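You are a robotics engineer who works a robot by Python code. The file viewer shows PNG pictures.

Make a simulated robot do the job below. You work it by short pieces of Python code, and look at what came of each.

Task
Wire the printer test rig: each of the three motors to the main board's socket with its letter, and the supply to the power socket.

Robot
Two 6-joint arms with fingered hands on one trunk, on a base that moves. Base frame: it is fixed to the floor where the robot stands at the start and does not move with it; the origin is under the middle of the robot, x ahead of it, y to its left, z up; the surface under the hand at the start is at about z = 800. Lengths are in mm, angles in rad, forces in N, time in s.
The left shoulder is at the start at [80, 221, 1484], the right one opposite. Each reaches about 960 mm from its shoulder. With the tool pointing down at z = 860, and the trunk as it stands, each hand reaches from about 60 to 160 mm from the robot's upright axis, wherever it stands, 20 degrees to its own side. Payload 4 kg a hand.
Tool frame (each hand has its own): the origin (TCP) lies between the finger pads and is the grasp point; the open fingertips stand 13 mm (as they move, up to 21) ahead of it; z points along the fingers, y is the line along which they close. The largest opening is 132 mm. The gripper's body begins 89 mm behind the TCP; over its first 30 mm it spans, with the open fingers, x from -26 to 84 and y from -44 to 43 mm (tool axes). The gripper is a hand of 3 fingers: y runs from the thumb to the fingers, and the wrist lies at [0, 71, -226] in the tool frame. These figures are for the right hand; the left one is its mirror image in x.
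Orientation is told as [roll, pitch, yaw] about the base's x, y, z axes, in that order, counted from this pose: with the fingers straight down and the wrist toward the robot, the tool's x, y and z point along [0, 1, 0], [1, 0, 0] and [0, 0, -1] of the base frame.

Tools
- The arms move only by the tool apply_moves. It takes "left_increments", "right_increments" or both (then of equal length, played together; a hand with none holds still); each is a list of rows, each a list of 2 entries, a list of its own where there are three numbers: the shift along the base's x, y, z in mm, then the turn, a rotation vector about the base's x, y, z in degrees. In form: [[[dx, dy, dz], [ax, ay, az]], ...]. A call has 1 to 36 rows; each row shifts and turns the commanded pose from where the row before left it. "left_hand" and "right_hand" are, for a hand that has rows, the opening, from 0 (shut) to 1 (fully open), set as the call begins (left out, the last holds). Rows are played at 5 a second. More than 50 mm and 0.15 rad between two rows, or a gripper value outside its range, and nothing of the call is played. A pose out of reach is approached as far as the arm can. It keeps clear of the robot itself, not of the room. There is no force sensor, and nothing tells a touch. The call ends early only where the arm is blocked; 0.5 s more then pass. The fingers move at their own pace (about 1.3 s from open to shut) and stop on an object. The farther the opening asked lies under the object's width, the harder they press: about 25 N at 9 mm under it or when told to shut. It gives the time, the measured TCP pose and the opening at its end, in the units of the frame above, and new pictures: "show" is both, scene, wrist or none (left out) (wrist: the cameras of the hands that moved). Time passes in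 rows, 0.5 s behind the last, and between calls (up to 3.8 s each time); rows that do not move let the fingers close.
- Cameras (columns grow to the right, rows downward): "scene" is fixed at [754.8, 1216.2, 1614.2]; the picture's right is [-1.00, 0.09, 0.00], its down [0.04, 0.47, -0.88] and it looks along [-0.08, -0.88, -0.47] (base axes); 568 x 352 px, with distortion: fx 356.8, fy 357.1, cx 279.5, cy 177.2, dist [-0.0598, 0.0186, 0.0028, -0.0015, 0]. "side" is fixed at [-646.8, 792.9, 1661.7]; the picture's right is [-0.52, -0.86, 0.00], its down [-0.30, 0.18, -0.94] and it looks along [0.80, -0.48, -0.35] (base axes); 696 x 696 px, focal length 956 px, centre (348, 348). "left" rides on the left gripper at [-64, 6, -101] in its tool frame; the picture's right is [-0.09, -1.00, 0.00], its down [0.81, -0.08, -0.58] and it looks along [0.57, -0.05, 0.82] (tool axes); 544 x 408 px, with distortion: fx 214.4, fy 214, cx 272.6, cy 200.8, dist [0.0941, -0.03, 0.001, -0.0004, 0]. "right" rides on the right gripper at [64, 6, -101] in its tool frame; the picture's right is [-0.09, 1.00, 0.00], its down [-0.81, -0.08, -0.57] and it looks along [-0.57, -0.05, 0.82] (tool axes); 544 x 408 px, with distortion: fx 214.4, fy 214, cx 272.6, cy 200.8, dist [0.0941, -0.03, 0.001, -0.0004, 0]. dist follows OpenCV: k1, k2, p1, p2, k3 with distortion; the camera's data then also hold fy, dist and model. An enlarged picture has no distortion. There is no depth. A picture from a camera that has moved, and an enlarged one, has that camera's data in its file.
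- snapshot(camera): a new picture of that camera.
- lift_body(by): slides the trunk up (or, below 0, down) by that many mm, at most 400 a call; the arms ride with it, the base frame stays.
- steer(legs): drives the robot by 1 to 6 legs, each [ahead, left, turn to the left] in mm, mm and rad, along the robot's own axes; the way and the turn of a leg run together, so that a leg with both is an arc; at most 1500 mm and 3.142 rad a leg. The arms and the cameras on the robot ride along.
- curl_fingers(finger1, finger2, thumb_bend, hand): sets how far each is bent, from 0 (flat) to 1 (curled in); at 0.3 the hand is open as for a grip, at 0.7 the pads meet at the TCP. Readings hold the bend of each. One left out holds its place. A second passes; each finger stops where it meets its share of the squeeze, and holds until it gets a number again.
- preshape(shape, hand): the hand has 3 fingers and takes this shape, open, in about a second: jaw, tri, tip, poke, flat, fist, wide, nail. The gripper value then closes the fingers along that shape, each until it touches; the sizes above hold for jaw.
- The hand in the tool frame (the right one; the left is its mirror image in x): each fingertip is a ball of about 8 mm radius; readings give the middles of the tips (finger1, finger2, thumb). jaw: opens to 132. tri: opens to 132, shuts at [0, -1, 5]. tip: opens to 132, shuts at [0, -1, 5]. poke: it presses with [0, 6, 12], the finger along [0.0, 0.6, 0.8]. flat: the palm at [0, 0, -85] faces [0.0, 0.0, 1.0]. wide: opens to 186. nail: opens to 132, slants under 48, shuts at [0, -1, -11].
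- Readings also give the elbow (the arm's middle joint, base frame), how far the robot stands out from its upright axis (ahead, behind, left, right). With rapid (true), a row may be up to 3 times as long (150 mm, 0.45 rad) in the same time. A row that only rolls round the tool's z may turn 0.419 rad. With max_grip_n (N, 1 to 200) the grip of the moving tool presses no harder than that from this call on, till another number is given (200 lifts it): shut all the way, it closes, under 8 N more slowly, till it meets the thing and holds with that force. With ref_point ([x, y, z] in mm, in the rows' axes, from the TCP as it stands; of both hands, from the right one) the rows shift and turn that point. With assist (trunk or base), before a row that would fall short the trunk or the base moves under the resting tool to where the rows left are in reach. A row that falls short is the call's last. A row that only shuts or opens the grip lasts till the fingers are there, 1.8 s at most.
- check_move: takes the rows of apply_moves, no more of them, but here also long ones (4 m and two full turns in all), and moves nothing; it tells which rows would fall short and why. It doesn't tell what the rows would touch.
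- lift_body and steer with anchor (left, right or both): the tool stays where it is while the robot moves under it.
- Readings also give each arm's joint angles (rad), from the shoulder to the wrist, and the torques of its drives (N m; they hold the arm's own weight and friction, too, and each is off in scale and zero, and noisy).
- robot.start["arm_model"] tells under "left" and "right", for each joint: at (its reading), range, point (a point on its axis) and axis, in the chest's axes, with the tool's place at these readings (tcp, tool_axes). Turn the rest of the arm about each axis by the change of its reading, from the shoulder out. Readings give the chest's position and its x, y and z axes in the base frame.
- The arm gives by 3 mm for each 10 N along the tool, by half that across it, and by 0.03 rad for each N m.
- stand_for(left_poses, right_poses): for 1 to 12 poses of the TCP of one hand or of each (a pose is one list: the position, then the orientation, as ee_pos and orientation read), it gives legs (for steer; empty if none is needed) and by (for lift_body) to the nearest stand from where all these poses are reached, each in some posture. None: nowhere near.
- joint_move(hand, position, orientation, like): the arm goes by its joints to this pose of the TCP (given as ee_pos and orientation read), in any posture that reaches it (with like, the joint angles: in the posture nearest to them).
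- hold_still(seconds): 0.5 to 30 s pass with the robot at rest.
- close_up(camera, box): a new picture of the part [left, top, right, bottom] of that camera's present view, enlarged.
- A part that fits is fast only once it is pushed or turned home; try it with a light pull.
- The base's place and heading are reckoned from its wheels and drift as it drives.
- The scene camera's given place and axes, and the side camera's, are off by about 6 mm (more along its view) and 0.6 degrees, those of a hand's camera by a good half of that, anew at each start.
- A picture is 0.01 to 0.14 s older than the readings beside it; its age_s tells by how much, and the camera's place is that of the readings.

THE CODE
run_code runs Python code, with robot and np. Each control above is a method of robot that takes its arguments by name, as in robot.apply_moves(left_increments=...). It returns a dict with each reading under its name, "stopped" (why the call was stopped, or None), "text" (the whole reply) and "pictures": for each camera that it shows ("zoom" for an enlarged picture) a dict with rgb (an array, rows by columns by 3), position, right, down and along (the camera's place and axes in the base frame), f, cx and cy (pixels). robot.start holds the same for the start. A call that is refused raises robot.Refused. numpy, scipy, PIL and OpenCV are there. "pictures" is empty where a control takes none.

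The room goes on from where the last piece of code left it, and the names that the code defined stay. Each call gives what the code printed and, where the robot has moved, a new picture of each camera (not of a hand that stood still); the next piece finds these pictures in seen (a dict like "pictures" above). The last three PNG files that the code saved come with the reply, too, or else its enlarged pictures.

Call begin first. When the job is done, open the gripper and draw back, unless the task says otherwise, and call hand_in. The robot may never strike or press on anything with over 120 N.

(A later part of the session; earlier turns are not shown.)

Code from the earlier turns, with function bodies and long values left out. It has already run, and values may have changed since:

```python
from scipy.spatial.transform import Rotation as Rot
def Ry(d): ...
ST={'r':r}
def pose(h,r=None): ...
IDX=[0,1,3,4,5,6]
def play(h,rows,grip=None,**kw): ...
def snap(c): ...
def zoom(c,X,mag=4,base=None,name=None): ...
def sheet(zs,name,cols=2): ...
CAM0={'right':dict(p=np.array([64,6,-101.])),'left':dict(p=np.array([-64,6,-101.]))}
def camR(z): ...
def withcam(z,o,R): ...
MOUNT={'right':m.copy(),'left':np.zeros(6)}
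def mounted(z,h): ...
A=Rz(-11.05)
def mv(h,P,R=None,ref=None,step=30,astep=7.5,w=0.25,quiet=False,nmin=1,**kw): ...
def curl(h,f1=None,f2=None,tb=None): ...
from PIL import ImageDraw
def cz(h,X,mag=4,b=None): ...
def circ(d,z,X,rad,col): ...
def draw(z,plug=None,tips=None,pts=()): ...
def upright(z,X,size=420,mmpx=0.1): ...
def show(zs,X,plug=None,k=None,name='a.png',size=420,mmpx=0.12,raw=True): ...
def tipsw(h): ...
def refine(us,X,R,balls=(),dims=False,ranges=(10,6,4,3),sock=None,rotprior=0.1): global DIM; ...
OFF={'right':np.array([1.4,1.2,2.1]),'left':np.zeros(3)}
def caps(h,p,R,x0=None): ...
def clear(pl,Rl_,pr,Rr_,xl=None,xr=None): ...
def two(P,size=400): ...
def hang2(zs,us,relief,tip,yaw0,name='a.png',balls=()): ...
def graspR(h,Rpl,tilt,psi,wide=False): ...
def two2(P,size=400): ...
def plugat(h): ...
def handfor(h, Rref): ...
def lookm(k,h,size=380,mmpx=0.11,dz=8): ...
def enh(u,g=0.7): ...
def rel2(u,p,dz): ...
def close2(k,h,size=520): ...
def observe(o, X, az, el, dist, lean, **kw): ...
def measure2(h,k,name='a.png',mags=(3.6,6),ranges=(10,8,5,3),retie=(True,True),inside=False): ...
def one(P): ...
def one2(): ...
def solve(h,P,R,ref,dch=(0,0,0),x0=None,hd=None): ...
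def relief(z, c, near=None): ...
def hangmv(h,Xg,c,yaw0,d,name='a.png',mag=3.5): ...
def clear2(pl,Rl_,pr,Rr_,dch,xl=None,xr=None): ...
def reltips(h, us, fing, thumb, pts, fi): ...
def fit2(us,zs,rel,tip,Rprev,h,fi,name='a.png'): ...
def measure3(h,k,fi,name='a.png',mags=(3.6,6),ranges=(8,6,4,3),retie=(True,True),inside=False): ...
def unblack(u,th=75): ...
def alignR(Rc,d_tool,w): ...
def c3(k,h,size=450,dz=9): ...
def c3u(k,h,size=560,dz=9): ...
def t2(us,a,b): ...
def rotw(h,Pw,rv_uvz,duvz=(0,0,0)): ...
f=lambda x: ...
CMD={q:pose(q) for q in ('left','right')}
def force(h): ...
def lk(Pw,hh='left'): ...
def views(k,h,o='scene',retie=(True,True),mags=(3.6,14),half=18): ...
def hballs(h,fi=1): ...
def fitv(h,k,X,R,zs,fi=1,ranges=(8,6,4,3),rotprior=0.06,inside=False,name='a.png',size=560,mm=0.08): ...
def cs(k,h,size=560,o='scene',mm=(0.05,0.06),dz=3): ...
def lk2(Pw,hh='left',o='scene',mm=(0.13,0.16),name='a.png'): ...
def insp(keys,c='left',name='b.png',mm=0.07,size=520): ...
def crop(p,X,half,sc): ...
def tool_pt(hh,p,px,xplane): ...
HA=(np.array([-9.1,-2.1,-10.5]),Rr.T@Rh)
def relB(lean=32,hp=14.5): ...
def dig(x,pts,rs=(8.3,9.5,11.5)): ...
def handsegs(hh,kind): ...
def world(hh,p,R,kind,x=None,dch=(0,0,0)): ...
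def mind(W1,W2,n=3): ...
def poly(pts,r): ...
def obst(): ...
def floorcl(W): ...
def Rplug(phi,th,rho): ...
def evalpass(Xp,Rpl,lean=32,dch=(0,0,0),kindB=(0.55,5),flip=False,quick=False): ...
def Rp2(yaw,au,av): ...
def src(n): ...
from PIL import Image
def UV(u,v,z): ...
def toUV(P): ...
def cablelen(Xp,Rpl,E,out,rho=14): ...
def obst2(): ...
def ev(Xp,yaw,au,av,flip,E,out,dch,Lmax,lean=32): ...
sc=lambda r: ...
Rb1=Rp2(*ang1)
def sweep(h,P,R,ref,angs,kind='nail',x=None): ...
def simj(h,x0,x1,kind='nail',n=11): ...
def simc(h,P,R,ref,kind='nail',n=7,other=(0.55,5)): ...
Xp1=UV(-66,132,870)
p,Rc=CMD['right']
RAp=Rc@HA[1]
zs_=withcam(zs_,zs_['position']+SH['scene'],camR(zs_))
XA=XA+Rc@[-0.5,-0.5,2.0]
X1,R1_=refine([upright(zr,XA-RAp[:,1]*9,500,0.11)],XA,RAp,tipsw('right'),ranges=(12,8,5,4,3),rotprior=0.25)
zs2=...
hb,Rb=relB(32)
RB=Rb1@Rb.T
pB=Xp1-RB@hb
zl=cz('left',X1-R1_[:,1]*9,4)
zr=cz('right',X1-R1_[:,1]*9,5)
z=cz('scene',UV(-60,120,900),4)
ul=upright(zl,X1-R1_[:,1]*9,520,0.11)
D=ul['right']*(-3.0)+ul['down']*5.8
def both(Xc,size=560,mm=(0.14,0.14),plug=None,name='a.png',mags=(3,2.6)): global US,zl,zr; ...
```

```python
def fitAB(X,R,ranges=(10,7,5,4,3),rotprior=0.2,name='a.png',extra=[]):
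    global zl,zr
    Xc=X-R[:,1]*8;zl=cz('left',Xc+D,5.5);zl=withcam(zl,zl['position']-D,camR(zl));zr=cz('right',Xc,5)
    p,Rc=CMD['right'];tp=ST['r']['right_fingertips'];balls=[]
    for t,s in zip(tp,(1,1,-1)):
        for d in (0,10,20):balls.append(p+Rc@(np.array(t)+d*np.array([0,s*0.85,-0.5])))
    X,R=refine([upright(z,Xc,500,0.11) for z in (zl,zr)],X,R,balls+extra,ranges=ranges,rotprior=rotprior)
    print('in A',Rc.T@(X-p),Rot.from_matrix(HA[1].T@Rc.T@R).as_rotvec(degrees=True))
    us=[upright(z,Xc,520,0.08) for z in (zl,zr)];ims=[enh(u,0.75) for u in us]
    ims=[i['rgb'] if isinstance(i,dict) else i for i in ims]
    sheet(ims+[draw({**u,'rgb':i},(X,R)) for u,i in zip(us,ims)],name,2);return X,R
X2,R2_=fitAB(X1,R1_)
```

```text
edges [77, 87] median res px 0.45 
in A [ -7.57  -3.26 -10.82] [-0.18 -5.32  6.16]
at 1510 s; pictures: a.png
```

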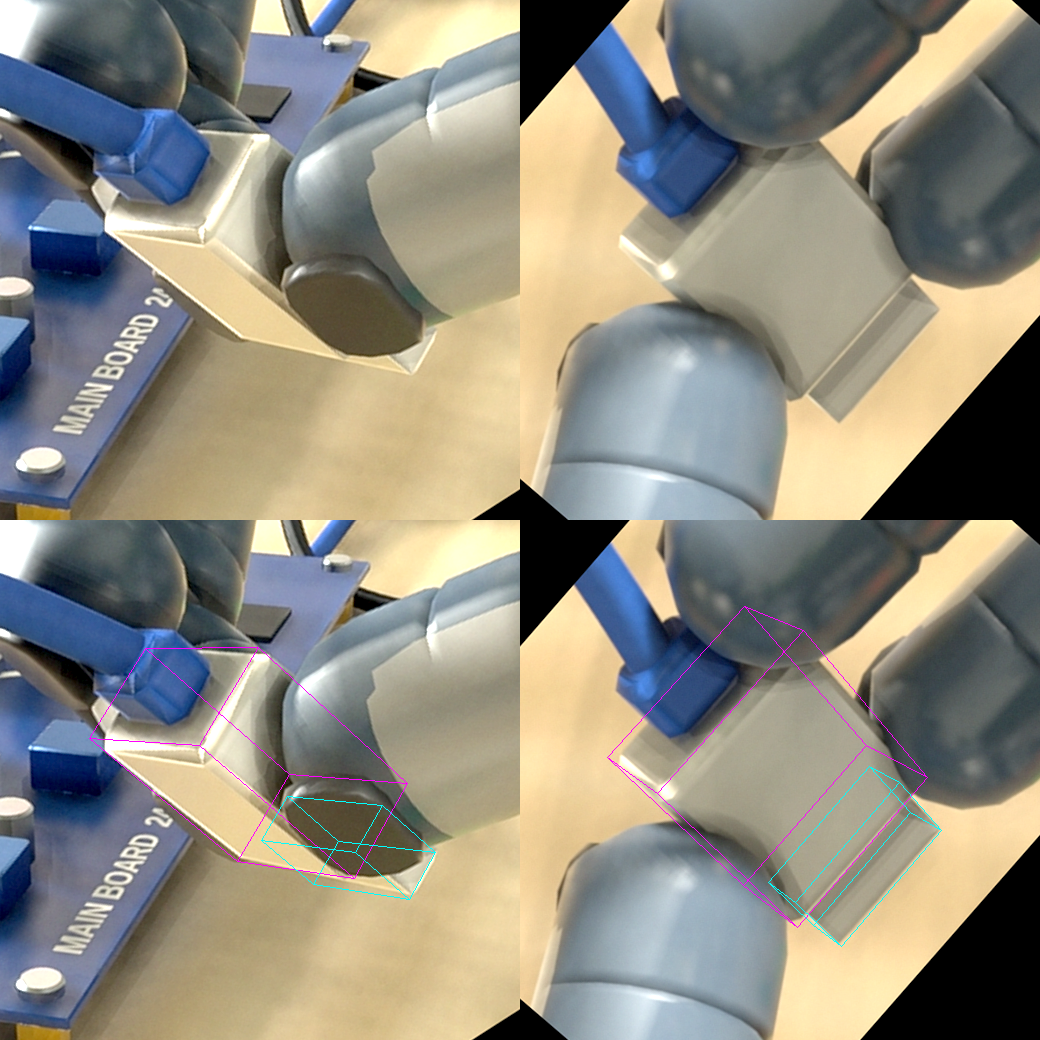

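```python
def targB(X,R,hp=14.0,lean=32):
    hb,Rb=relB(lean,hp);RB=R@Ry(180)@Rb.T;return X-RB@hb,RB
pB,RB=targB(X2,R2_)
xr=np.array(ST['r']['right_joint angles'])[IDX];WA=world('right',*CMD['right'],'nail',xr)
for e in (9,5,2.5):
    for back in (18,0):
        print(e,back,[(float(a),b,c) for a,b,c in mind(WA,world('left',pB-RB[:,2]*back,RB,(0,e)),3)])
print(Rot.from_matrix(RB@CMD['left'][1].T).as_rotvec(degrees=True))
if simc('left',pB+D-RB[:,2]*20,RB,np.zeros(3),kind=(0,9),other='nail',n=3):
    r=mv('left',pB+D-RB[:,2]*20,RB,ref=np.zeros(3),step=6,astep=2)
both(X2-R2_[:,1]*20,mm=(0.13,0.15),plug=(X2,R2_),mags=(2.6,2))
```

```text
9 18 [(10.9, 'th', 'f2'), (12.6, 'f1', 'th'), (12.8, 'th', 'f1')]
9 0 [(3.0, 'th', 'f1'), (5.7, 'th', 'f2'), (6.5, 'f1', 'th')]
5 18 [(10.6, 'th', 'f2'), (10.8, 'f1', 'f2'), (11.0, 'f1', 'th')]
5 0 [(3.0, 'th', 'f1'), (4.4, 'th', 'f2'), (4.5, 'f1', 'th')]
2.5 18 [(9.0, 'f1', 'f2'), (10.3, 'f1', 'th'), (10.4, 'th', 'f2')]
2.5 0 [(2.5, 'f1', 'f2'), (3.0, 'th', 'f1'), (3.5, 'f1', 'th')]
[6.15 5.32 0.03]
0.5 [ 0.21  0.38  1.69  0.43 -1.7  -2.57] rig 81.0 ('th', 'red') other 14.8 ('f2', 'th') floor 65.4 th
1.0 [ 0.17  0.39  1.68  0.36 -1.73 -2.55] rig 71.9 ('box', 'red') other 8.6 ('f2', 'th') floor 58.6 th
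left pinch [744.36 306.11 891.18] read-cmd [0.75 0.49 0.26] q [0.168, 0.384, 0.0, 1.702, 0.363, -1.737, -2.545]
at 1511 s; pictures: scene, left, side, a.png
```

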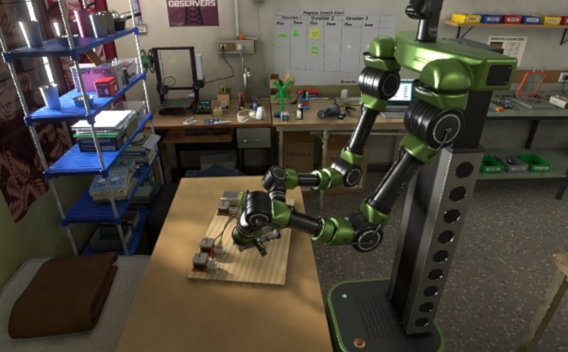

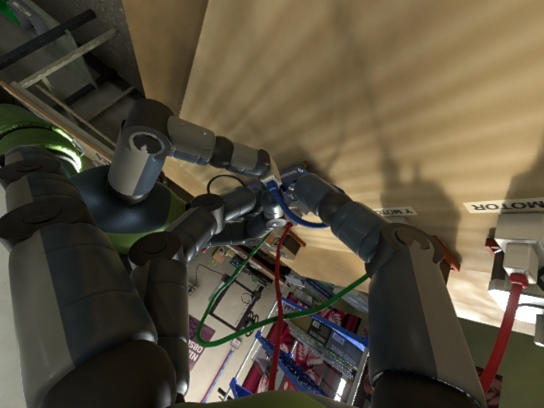

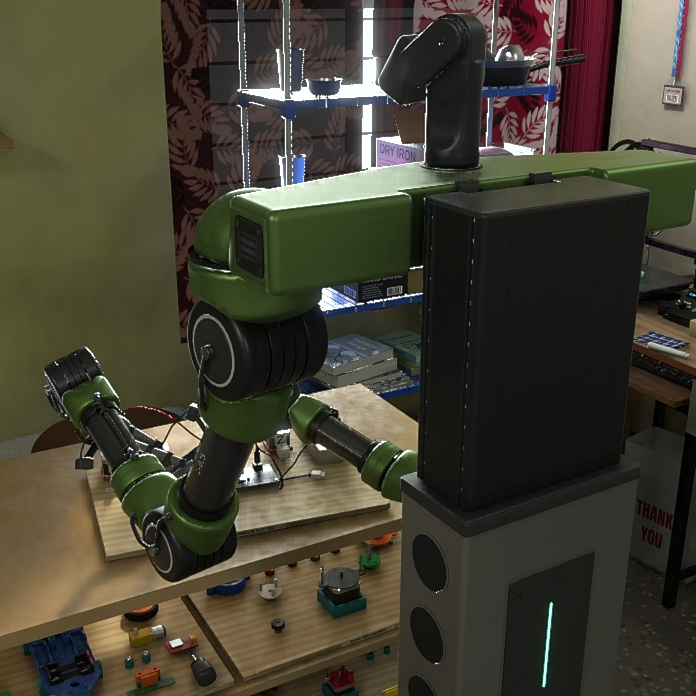

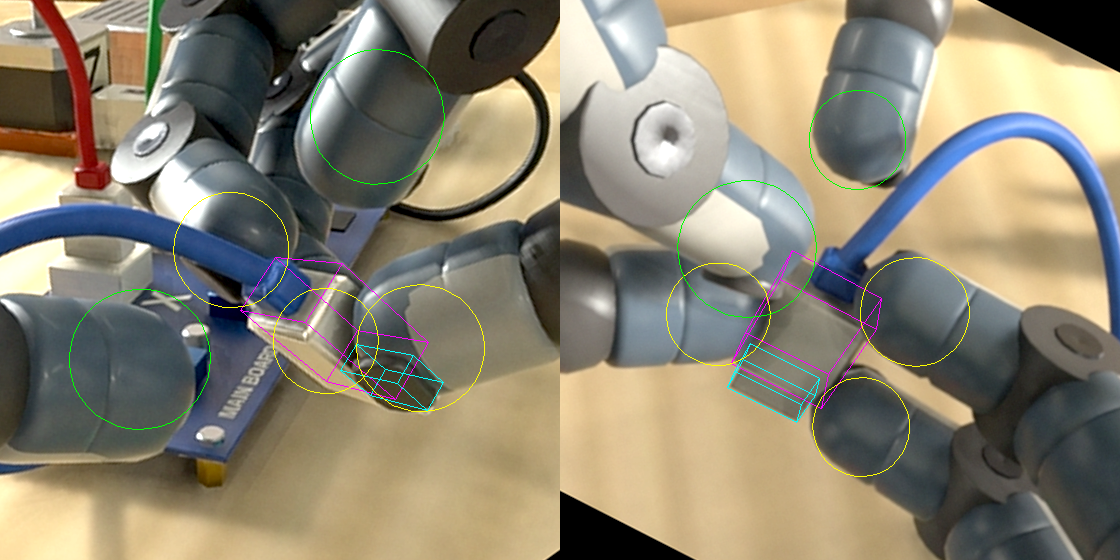

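```python
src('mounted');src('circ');print(MOUNT,CAM0)
ims=[]
for hh in ('left','right'):
    p,Rc=pose(hh);tp=[p+Rc@np.array(t) for t in ST['r'][hh+'_fingertips']];z0=zoom(hh,(tp[1]+tp[2])/2,3.2);z1=withcam(z0,*mounted(z0,hh))
    im=Image.fromarray(enh(z0,0.7) if not isinstance(enh(z0,0.7),dict) else enh(z0,0.7)['rgb']);d=ImageDraw.Draw(im)
    for t in tp: circ(d,z1,t,8,(0,255,0));circ(d,z0,t,8,(255,0,0))
    ims.append(np.array(im))
sheet(ims,'a.png',2);print(pose('left')[0]-CMD['left'][0],Rot.from_matrix(pose('left')[1]@CMD['left'][1].T).as_rotvec(degrees=True))
```

```text
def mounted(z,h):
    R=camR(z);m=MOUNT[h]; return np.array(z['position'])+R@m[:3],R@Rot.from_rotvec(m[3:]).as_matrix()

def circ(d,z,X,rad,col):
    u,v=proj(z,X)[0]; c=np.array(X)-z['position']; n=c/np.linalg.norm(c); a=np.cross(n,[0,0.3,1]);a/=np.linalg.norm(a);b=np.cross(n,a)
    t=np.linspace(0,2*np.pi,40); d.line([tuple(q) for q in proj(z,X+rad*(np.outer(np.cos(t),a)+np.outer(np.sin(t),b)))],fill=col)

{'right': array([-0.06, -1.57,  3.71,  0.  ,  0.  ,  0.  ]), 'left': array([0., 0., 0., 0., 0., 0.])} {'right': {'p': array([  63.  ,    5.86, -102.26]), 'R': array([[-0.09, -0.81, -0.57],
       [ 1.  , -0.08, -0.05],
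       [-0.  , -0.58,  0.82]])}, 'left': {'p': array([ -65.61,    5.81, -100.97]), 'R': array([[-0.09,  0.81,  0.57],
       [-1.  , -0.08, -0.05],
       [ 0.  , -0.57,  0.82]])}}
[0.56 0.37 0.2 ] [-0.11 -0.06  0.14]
at 1511 s; pictures: a.png
```

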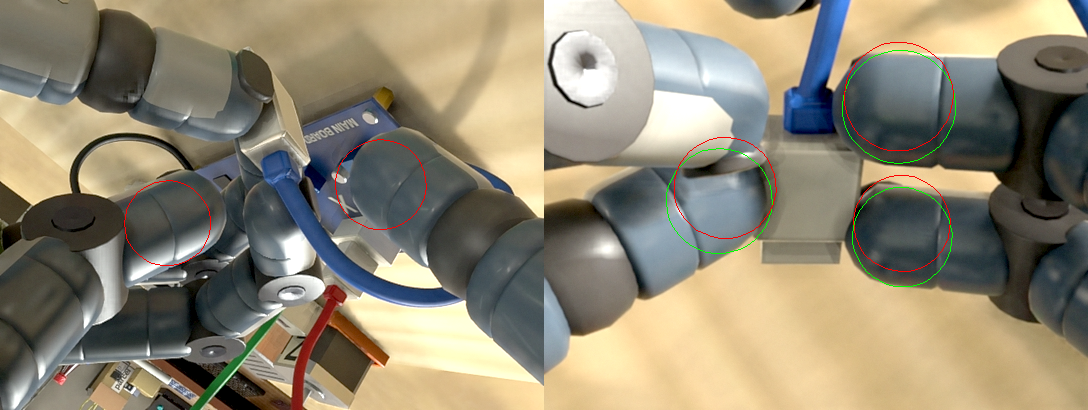

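```python
M_=np.array([US[0]['right'],US[0]['down'],US[1]['right'],US[1]['down']]);b_=np.array([1.7,-1.8,-0.8,0.65]);dD=np.linalg.lstsq(M_,b_,rcond=None)[0];print(dD,M_@dD-b_,np.linalg.svd(M_)[1])
ML=np.array([-2.0,1.8,0])   # left camera shift in its own axes, for hand-overs only
def czl(X,mag):
    b=snap('left');z=cz('left',X+D,mag,b);return withcam(z,z['position']-D+camR(b)@ML,camR(z))
def both(Xc,size=560,mm=(0.14,0.14),plug=None,name='a.png',mags=(3,2.6),raw=False):
    global zl,zr,US
    TA,TB=tipsw('right'),tipsw('left');zl=czl(Xc,mags[0]);zr=cz('right',Xc,mags[1]);ims=[];US=[];raws=[]
    for z,m in zip((zl,zr),mm):
        u=upright(z,Xc,size,m);US.append(u);u2=dict(u);e=enh(u,0.8);u2['rgb']=e['rgb'] if isinstance(e,dict) else e;raws.append(u2['rgb'])
        im=Image.fromarray(draw(u2,plug) if plug else u2['rgb']);d=ImageDraw.Draw(im)
        for t in TA: circ(d,u,t,8,(255,255,0))
        for t in TB[1:]: circ(d,u,t-D,8,(0,255,0))
        ims.append(np.array(im))
    sheet((raws if raw else [])+ims,name,2)
D=D+dD;print(D)
r=mv('left',pB+D-RB[:,2]*10,RB,ref=np.zeros(3),step=3,astep=2)
both(X2-R2_[:,1]*14,mm=(0.1,0.11),plug=(X2,R2_),mags=(3.2,2.8))
```

```text
[-1.47 -0.89  1.68] [-0.14 -0.03 -0.13  0.07] [1.41 1.05 0.94]
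[ 1.45  1.88 -3.46]
left pinch [740.65 298.93 885.3 ] read-cmd [1.05 0.05 0.1 ] q [0.154, 0.367, 0.0, 1.712, 0.358, -1.723, -2.536]
at 1513 s; pictures: scene, left, side, a.png
```

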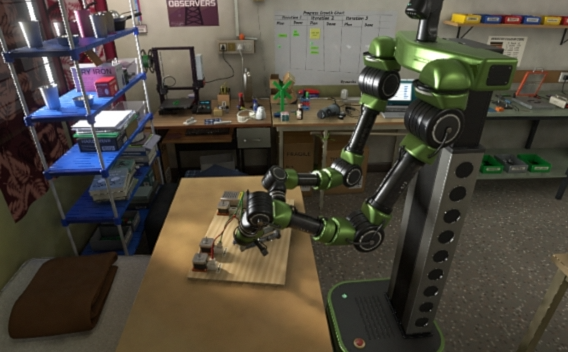

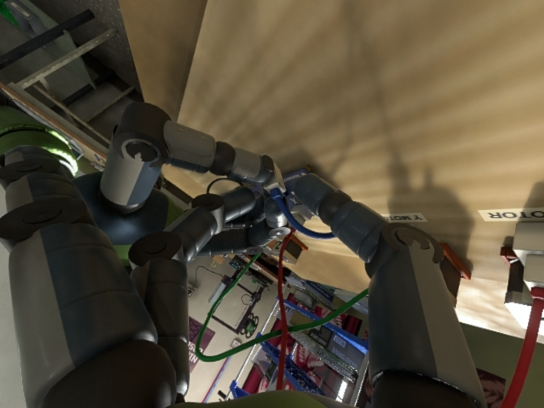

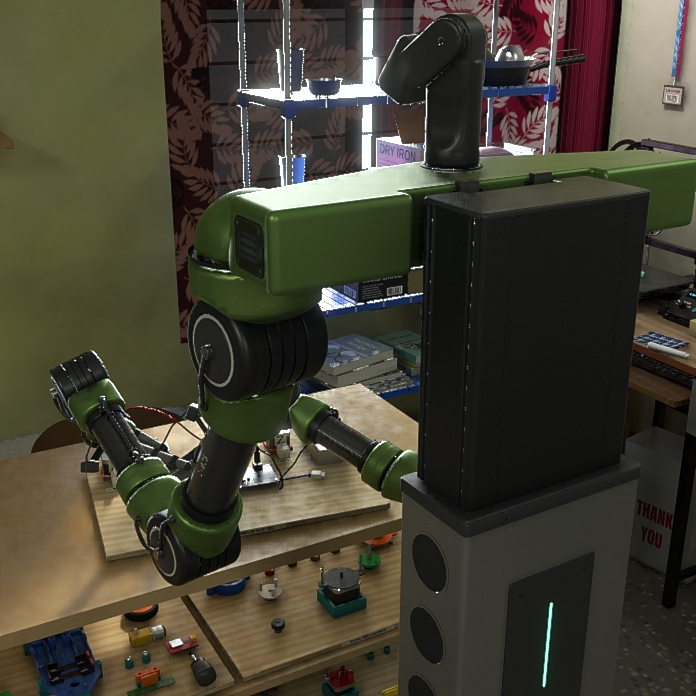

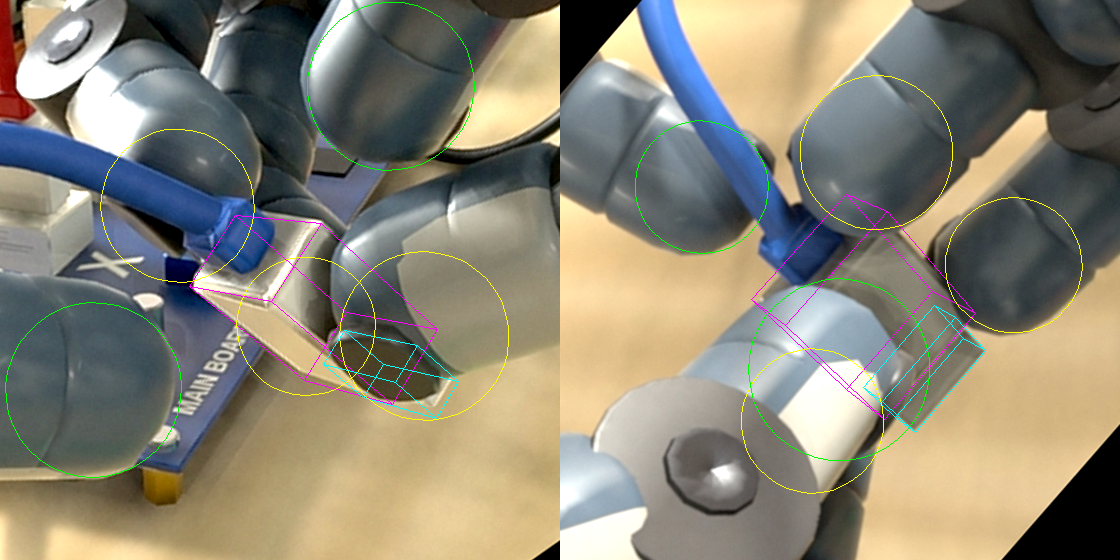

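```python
r=mv('left',pB+D,RB,ref=np.zeros(3),step=2.5,astep=2)
curl('left',None,0.66,0.668)
print(ST['r']['right_fingertips'])
both(X2-R2_[:,1]*12,mm=(0.09,0.1),plug=(X2,R2_),mags=(3.6,3),raw=True,size=500)
T=tipsw('left');print([R2_.T@(t-D-X2) for t in T[1:]])
```

```text
left pinch [738.   292.7  877.48] read-cmd [-0.23 -0.18 -1.08] q [0.141, 0.351, 0.0, 1.712, 0.353, -1.705, -2.532]
left tips [[-11.9, 103.7, -12.9], [12.1, 14.7, 5.3], [-0.4, -15.6, 4.0]] [0.0, 0.66, 0.66]
[[12.5, 12.3, -11.2], [-11.6, 12.3, -11.6], [0.4, -16.5, -12.2]]
[array([ -1.59, -11.97, -15.37]), array([  2.69, -15.03,  17.01])]
at 1515 s; pictures: scene, left, side, a.png
```

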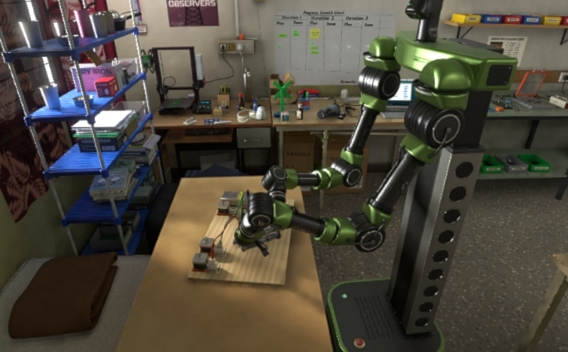

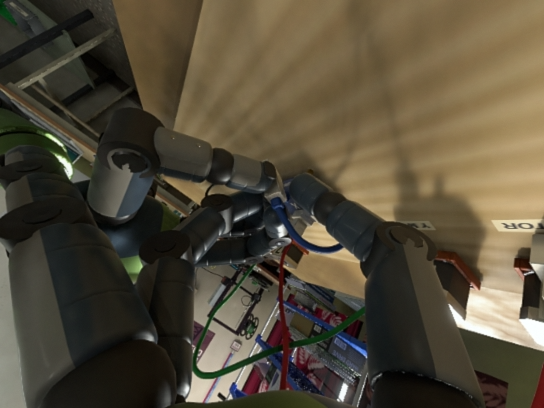

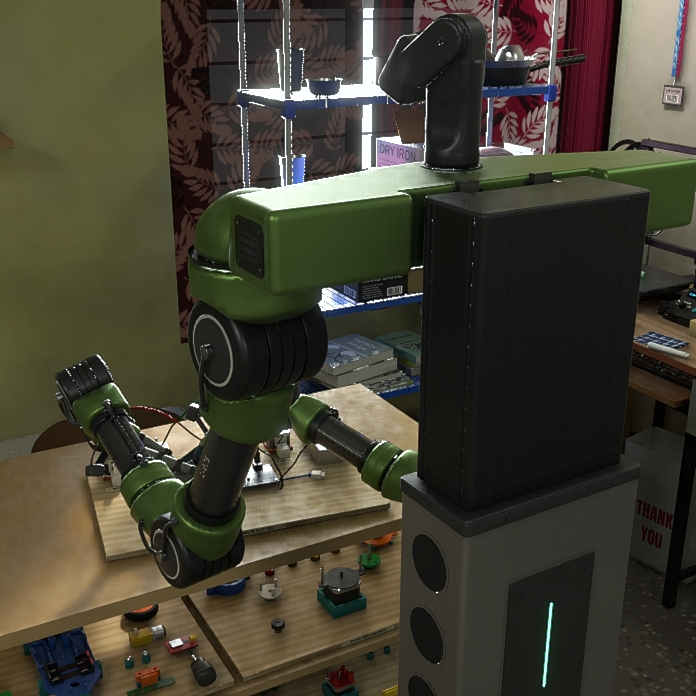

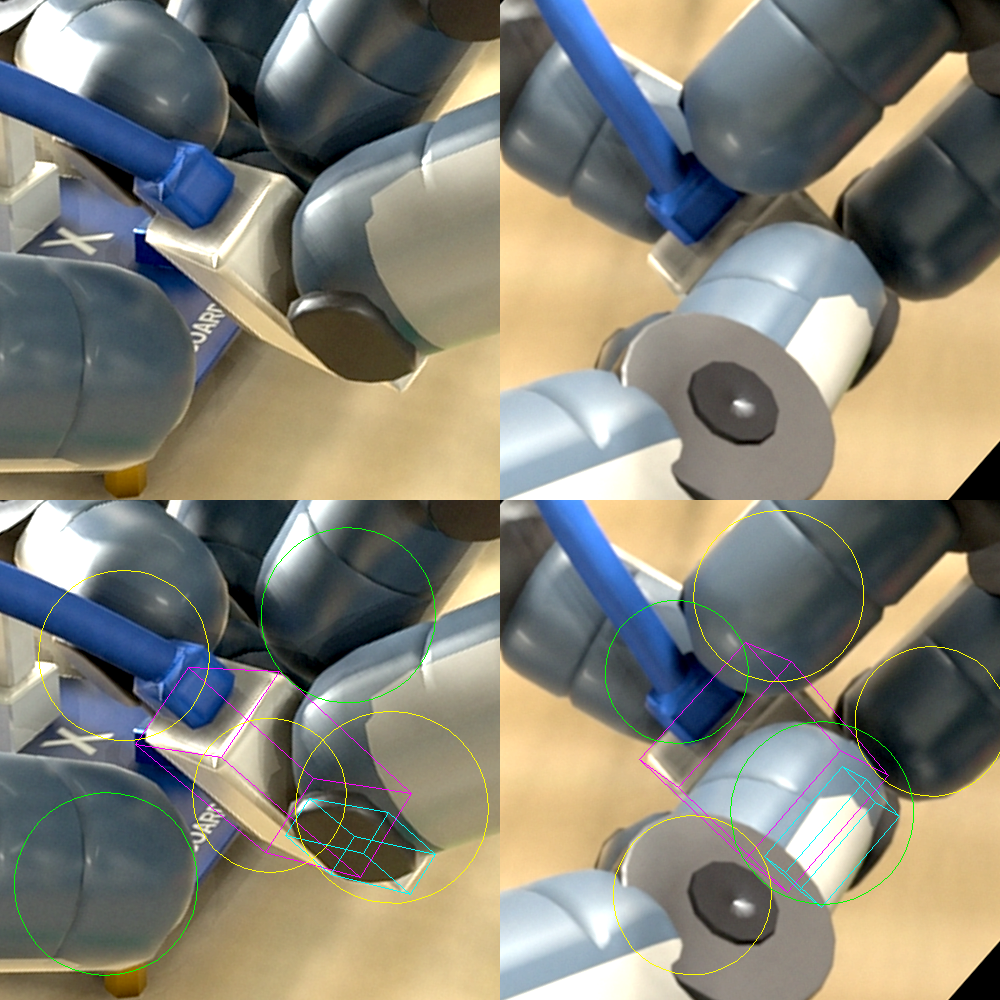

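```python
r=play('left',[[[0,0,0],[0,0,0]]],max_grip_n=200)
curl('left',None,0.675,0.682)
print(ST['r']['right_fingertips'])
both(X2-R2_[:,1]*12,mm=(0.08,0.1),plug=(X2,R2_),mags=(4,3),raw=True,size=500)
T=tipsw('left');print([R2_.T@(t-D-X2) for t in T[1:]])
```

```text
left tips [[-11.9, 103.7, -12.9], [11.8, 13.0, 5.8], [-1.0, -12.1, 4.1]] [0.0, 0.67, 0.68]
[[12.5, 12.3, -11.2], [-11.6, 12.3, -11.6], [0.4, -16.5, -12.2]]
[array([ -0.76, -11.85, -13.78]), array([  0.71, -13.77,  14.34])]
at 1516 s; pictures: scene, left, side, a.png
```

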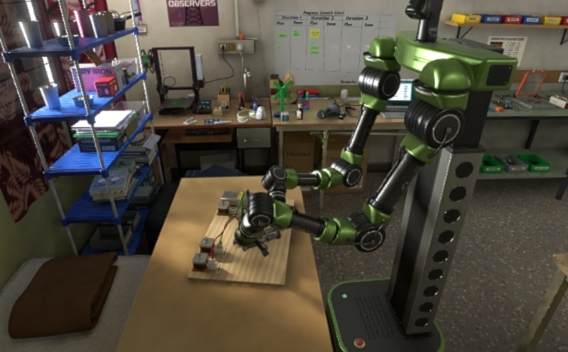

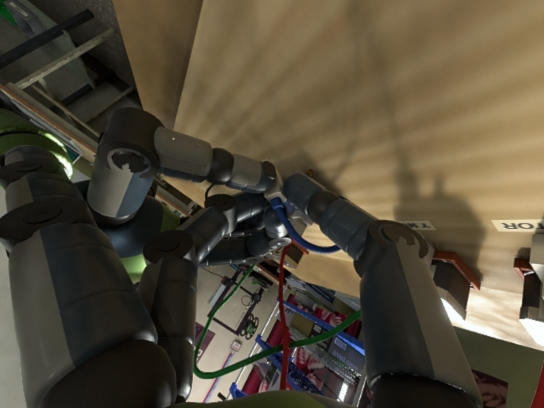

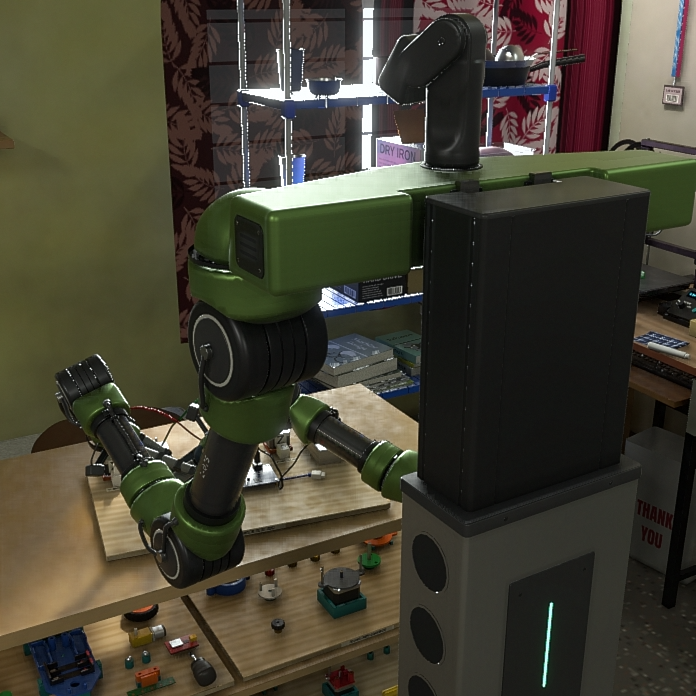

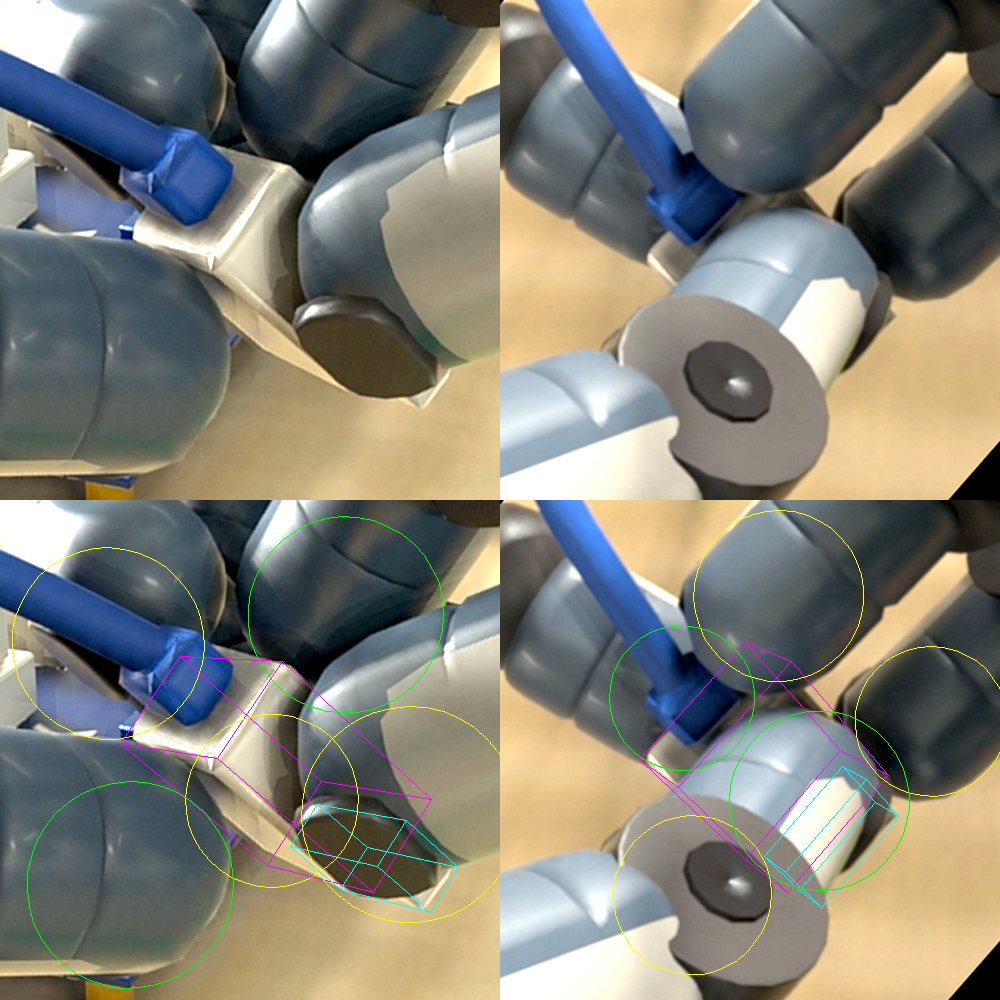

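```python
curl('left',None,0.745,0.716)
print(ST['r']['right_fingertips'])
both(X2-R2_[:,1]*12,mm=(0.08,0.1),plug=(X2,R2_),mags=(4,3),raw=True,size=500)
T=tipsw('left');print([R2_.T@(t-D-X2) for t in T[1:]])
```

```text
left tips [[-11.9, 103.7, -12.9], [12.1, 10.2, 4.8], [0.0, -6.6, 2.5]] [0.0, 0.69, 0.71]
[[12.5, 12.3, -11.2], [-11.6, 12.3, -11.6], [1.1, -15.3, -12.2]]
[array([  0.21, -13.55, -11.53]), array([ -1.94, -14.18,   9.18])]
at 1518 s; pictures: scene, left, side, a.png
```

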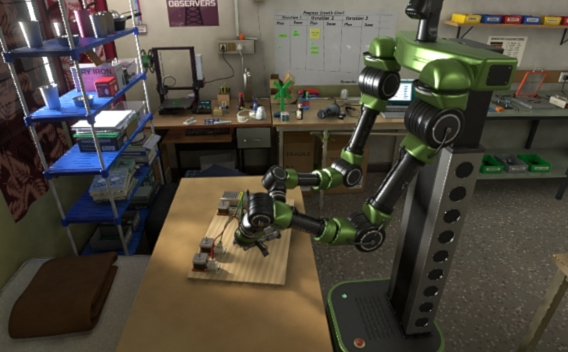

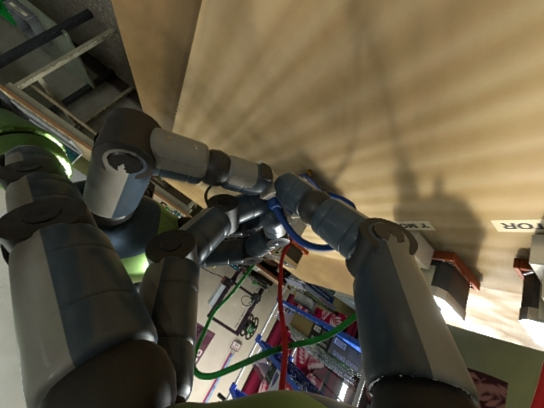

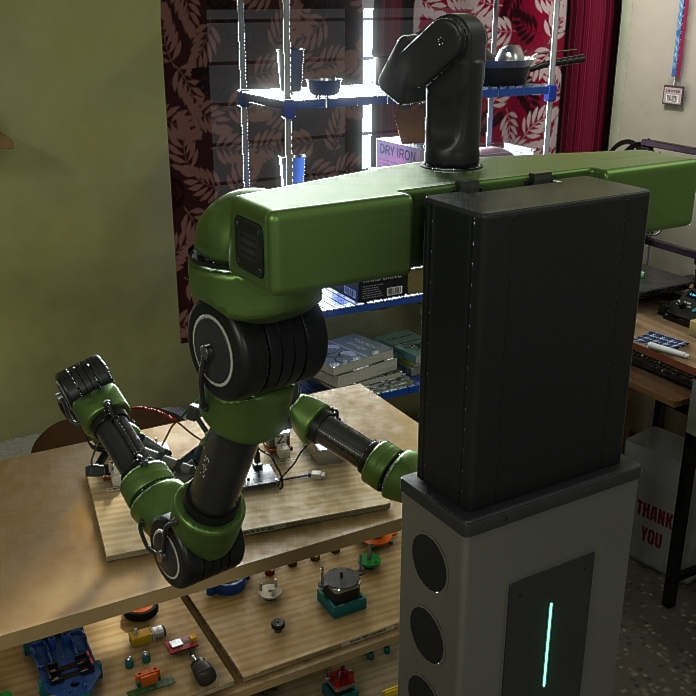

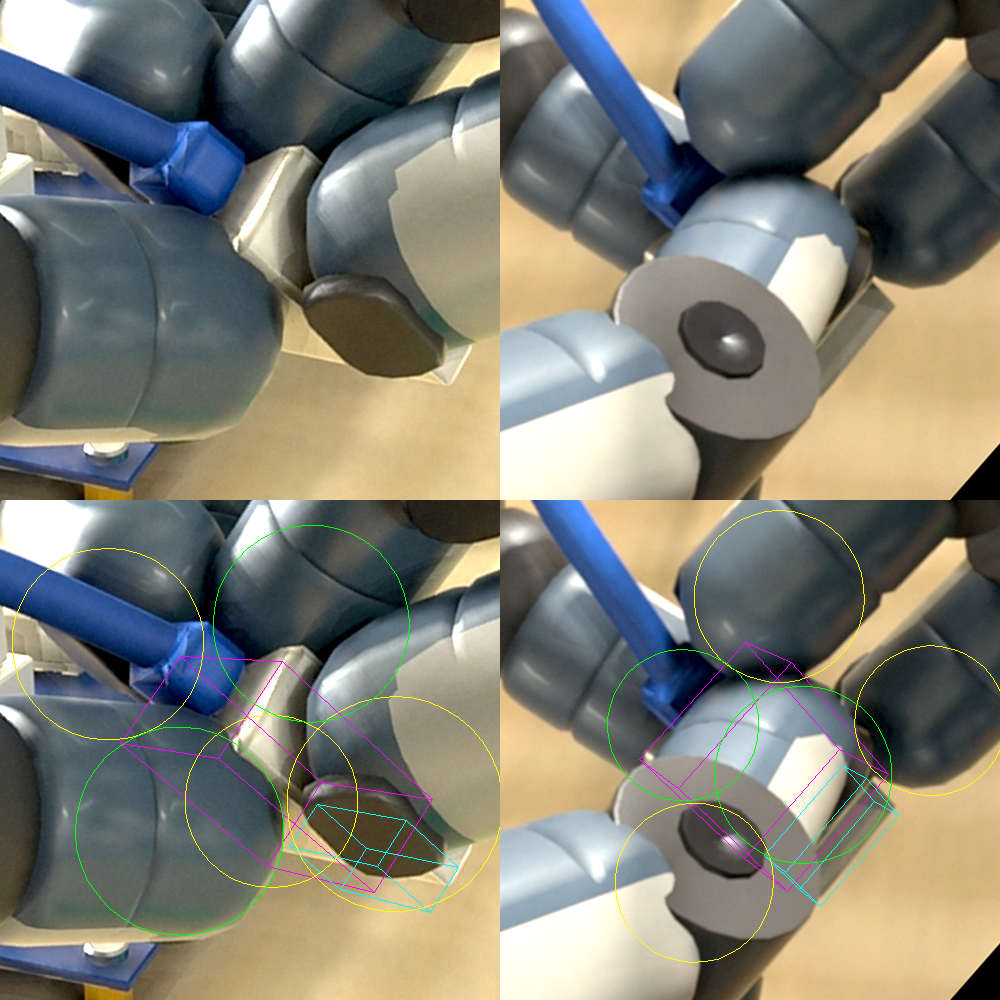

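```python
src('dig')
def nailsegs(e):
    Dn=handsegs('right','nail')
    Dn['f1']=dig(12,[(12+e,-11),(33+e*.9,-23),(51+e*.5,-54),(25,-100)]);Dn['f2']=dig(-12,[(12+e,-11),(33+e*.9,-23),(51+e*.5,-54),(25,-100)]);Dn['th']=dig(0,[(-16-e,-12),(-36-e*.9,-31),(-62-e*.5,-52),(-35,-100)]);return Dn
pA,RA=CMD['right'];pBc,RBc=CMD['left']
def WAe(e,d=np.zeros(3)): return {n:[(pA+d+RA@a,pA+d+RA@b,r) for a,b,r in v] for n,v in nailsegs(e).items()}
WB=world('left',pBc-D,RBc,(0,0))
for e in (0,4,8): print(e,[(float(a),b,c) for a,b,c in mind(WAe(e),WB,3)])
for nm,dr in (('-x',[-1,0,0]),('-z',[0,0,-1]),('-x-z',[-.7,0,-.7]),('-x+y',[-.9,.4,0])):
    print(nm,[[(float(a),b,c) for a,b,c in mind(WAe(6,RA@np.array(dr)*s),WB,1)] for s in (5,10,20,30,45)])
print(RA)
```

```text
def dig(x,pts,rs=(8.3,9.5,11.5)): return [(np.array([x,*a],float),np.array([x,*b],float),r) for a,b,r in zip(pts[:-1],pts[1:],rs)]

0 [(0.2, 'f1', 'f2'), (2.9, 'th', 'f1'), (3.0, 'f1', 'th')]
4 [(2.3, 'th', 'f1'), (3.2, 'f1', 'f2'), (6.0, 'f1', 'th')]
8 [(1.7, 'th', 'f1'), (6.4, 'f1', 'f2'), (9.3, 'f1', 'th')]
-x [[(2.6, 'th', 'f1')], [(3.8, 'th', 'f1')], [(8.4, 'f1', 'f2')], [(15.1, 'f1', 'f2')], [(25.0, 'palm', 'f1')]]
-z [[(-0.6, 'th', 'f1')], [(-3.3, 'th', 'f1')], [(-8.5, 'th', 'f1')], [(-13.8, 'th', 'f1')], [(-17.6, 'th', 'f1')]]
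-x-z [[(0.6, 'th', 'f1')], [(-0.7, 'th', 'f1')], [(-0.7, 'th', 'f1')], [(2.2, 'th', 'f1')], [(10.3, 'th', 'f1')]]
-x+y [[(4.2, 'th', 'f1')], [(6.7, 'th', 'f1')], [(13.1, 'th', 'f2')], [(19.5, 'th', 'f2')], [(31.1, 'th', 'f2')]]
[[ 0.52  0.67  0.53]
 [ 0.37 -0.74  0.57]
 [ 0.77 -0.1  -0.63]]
at 1518 s; pictures: none, as the robot has not moved
```

```python
r=play('right',[[[0,0,0],[0,0,0]]]*2,grip=0.17)
print(ST['r']['right_fingertips'],ST['r']['left_fingertips'],ST['r']['left_bend'])
both(X2-R2_[:,1]*12,mm=(0.1,0.12),plug=(X2,R2_),mags=(3.5,2.6),raw=True,size=500)
```

```text
[[11.9, 19.0, -10.9], [-12.4, 19.4, -11.1], [-0.3, -21.7, -12.0]] [[-11.9, 103.7, -12.9], [12.7, 12.1, 5.2], [-0.3, -6.0, 2.9]] [0.0, 0.68, 0.72]
at 1519 s; pictures: scene, right, side, a.png
```

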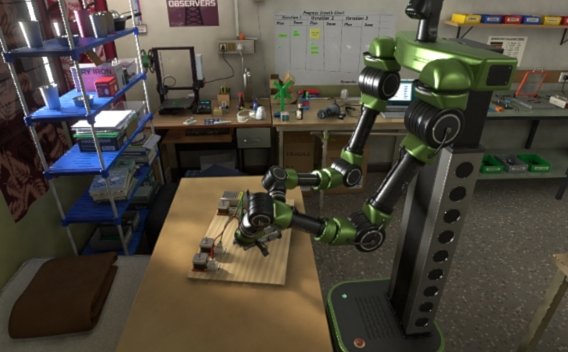

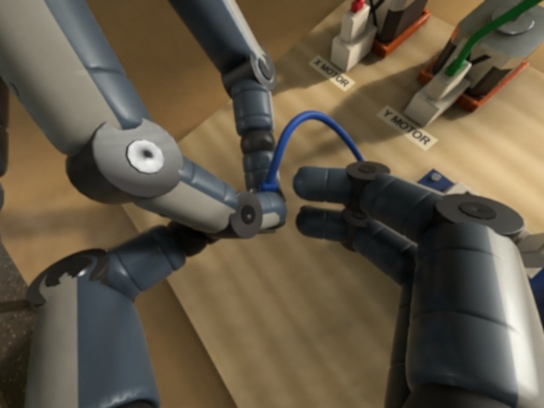

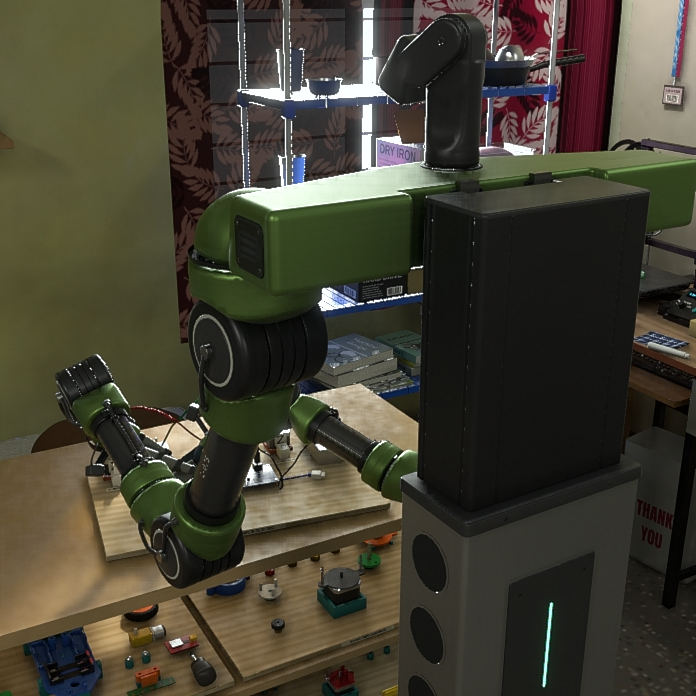

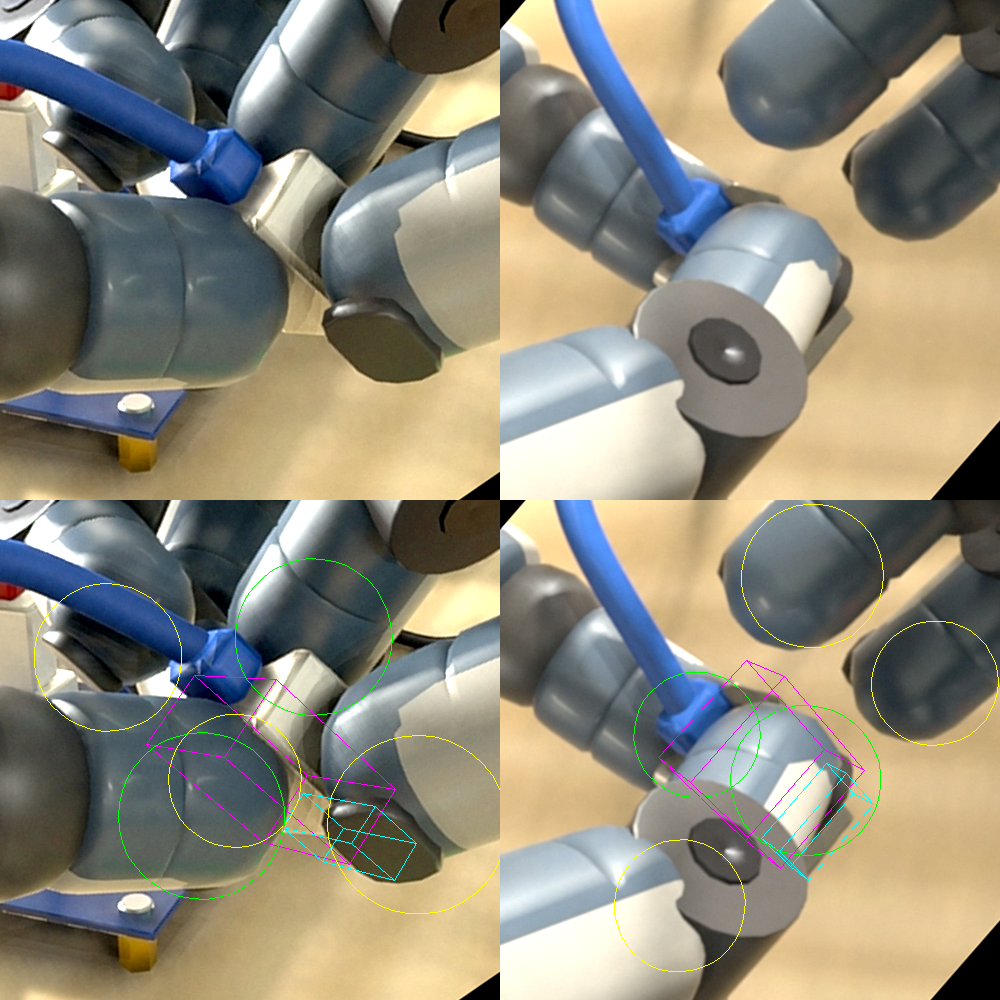

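```python
d1=RA@np.array([-1,0.15,0])*24
mv('right',pA+d1,RA,ref=np.zeros(3),step=3,max_grip_n=200)
for dr in ([-.6,-.8,0],[-.3,-.95,0],[-.8,-.6,0],[-.6,-.7,-.25]):
    print(dr,[[(float(a),b,c) for a,b,c in mind(WAe(6,d1+np.array(dr)*s),WB,1)] for s in (0,15,30,60,100)],[mind(WAe(6,d1+np.array(dr)*s),obst2(),1)[0][0] for s in (30,60,100,150)],floorcl(WAe(6,d1+np.array(dr)*60)))
print(ST['r']['left_fingertips'])
both(X2-R2_[:,1]*8,mm=(0.12,0.14),plug=(X2,R2_),mags=(3,2.2),size=500)
```

```text
right pinch [735.02 287.66 852.95] read-cmd [ 0.54  0.53 -0.74] q [-0.435, 0.201, 0.0, 1.628, 1.04, -1.33, 0.963]
[-0.6, -0.8, 0] [[(13.3, 'f1', 'f2')], [(18.0, 'th', 'f1')], [(24.2, 'th', 'f1')], [(40.2, 'th', 'f1')], [(71.8, 'th', 'f1')]] [np.float64(64.5), np.float64(77.0), np.float64(94.8), np.float64(116.7)] (np.float64(25.7), 'f2')
[-0.3, -0.95, 0] [[(13.3, 'f1', 'f2')], [(19.6, 'th', 'f1')], [(26.1, 'th', 'f1')], [(41.7, 'th', 'f1')], [(73.2, 'th', 'f1')]] [np.float64(54.9), np.float64(57.1), np.float64(61.8), np.float64(69.4)] (np.float64(25.7), 'f2')
[-0.8, -0.6, 0] [[(13.3, 'f1', 'f2')], [(16.6, 'th', 'f1')], [(22.8, 'th', 'f1')], [(40.5, 'th', 'f1')], [(70.1, 'th', 'f1')]] [np.float64(71.7), np.float64(92.1), np.float64(117.2), np.float64(150.7)] (np.float64(25.7), 'f2')
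[-0.6, -0.7, -0.25] [[(13.3, 'f1', 'f2')], [(20.6, 'th', 'f1')], [(29.3, 'th', 'f1')], [(49.5, 'th', 'f1')], [(80.5, 'th', 'f1')]] [np.float64(64.2), np.float64(77.4), np.float64(92.6), np.float64(113.8)] (np.float64(10.7), 'f2')
[[-11.9, 103.7, -12.9], [12.7, 12.1, 5.2], [-0.3, -6.0, 2.9]]
at 1521 s; pictures: scene, right, side, a.png
```

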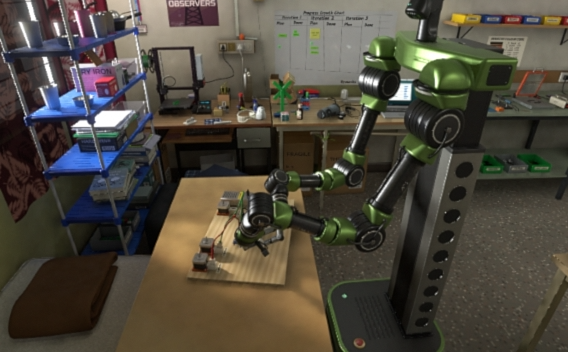

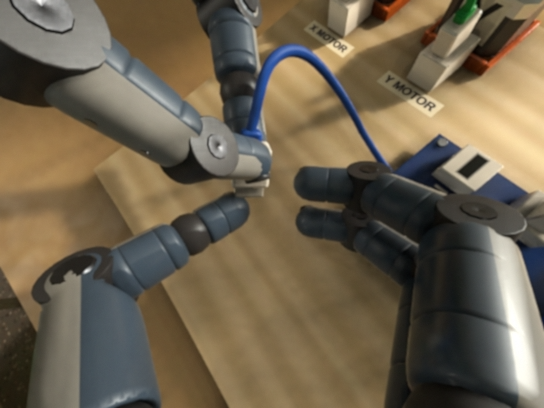

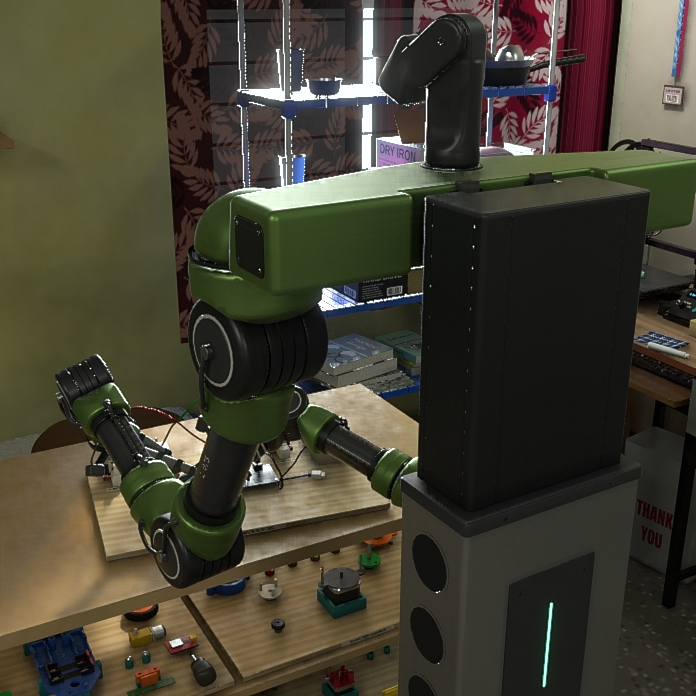

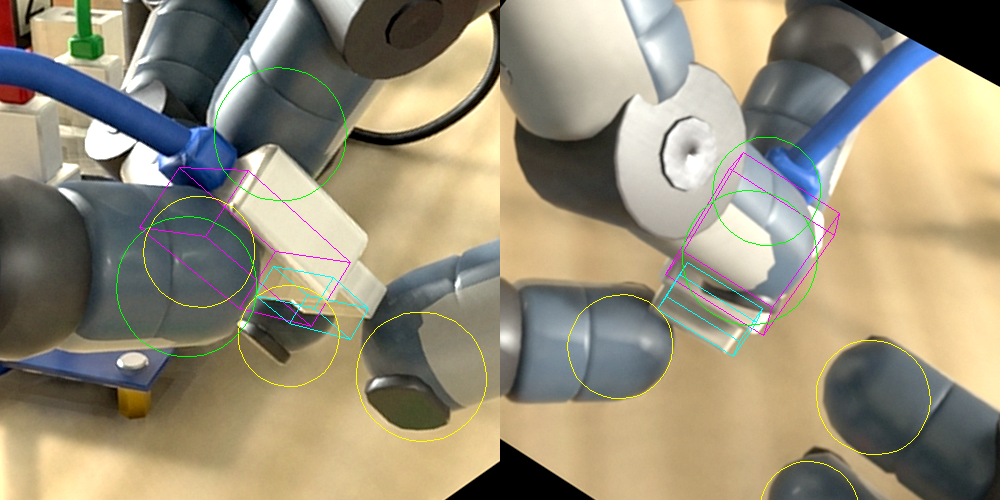

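```python
mv('right',pA+d1+np.array([-.6,-.8,0])*45,RA,ref=np.zeros(3),step=6)
T=tipsw('left');mid=(T[1]+T[2])/2-D;Xg=mid+R2_[:,1]*14.5
zl=czl(Xg-R2_[:,1]*6,5);zr=cz('right',Xg-R2_[:,1]*6,5)
O_=OFF['left'].copy();OFF['left']=-D;bl=hballs('left');OFF['left']=O_
X3,R3=refine([upright(z,Xg,500,0.11) for z in (zl,zr)],Xg,R2_,bl,ranges=(16,10,7,5,4,3),rotprior=0.2)
show([zl,zr],X3-R3[:,1]*6,(X3,R3),None,'a.png',480,0.09);print([R3.T@(t-D-X3) for t in T[1:]],Rot.from_matrix(R2_.T@R3).as_rotvec(degrees=True))
```

```text
right pinch [707.6  251.88 853.1 ] read-cmd [-1.16  1.43 -0.14] q [-0.384, 0.098, 0.0, 1.759, 1.054, -1.386, 0.963]
edges [96, 55] median res px 0.53 
[array([ -0.22, -13.89, -10.7 ]), array([ -0.55, -14.34,  11.7 ])] [ 0.1  -4.87  2.36]
at 1523 s; pictures: scene, right, side, a.png
```

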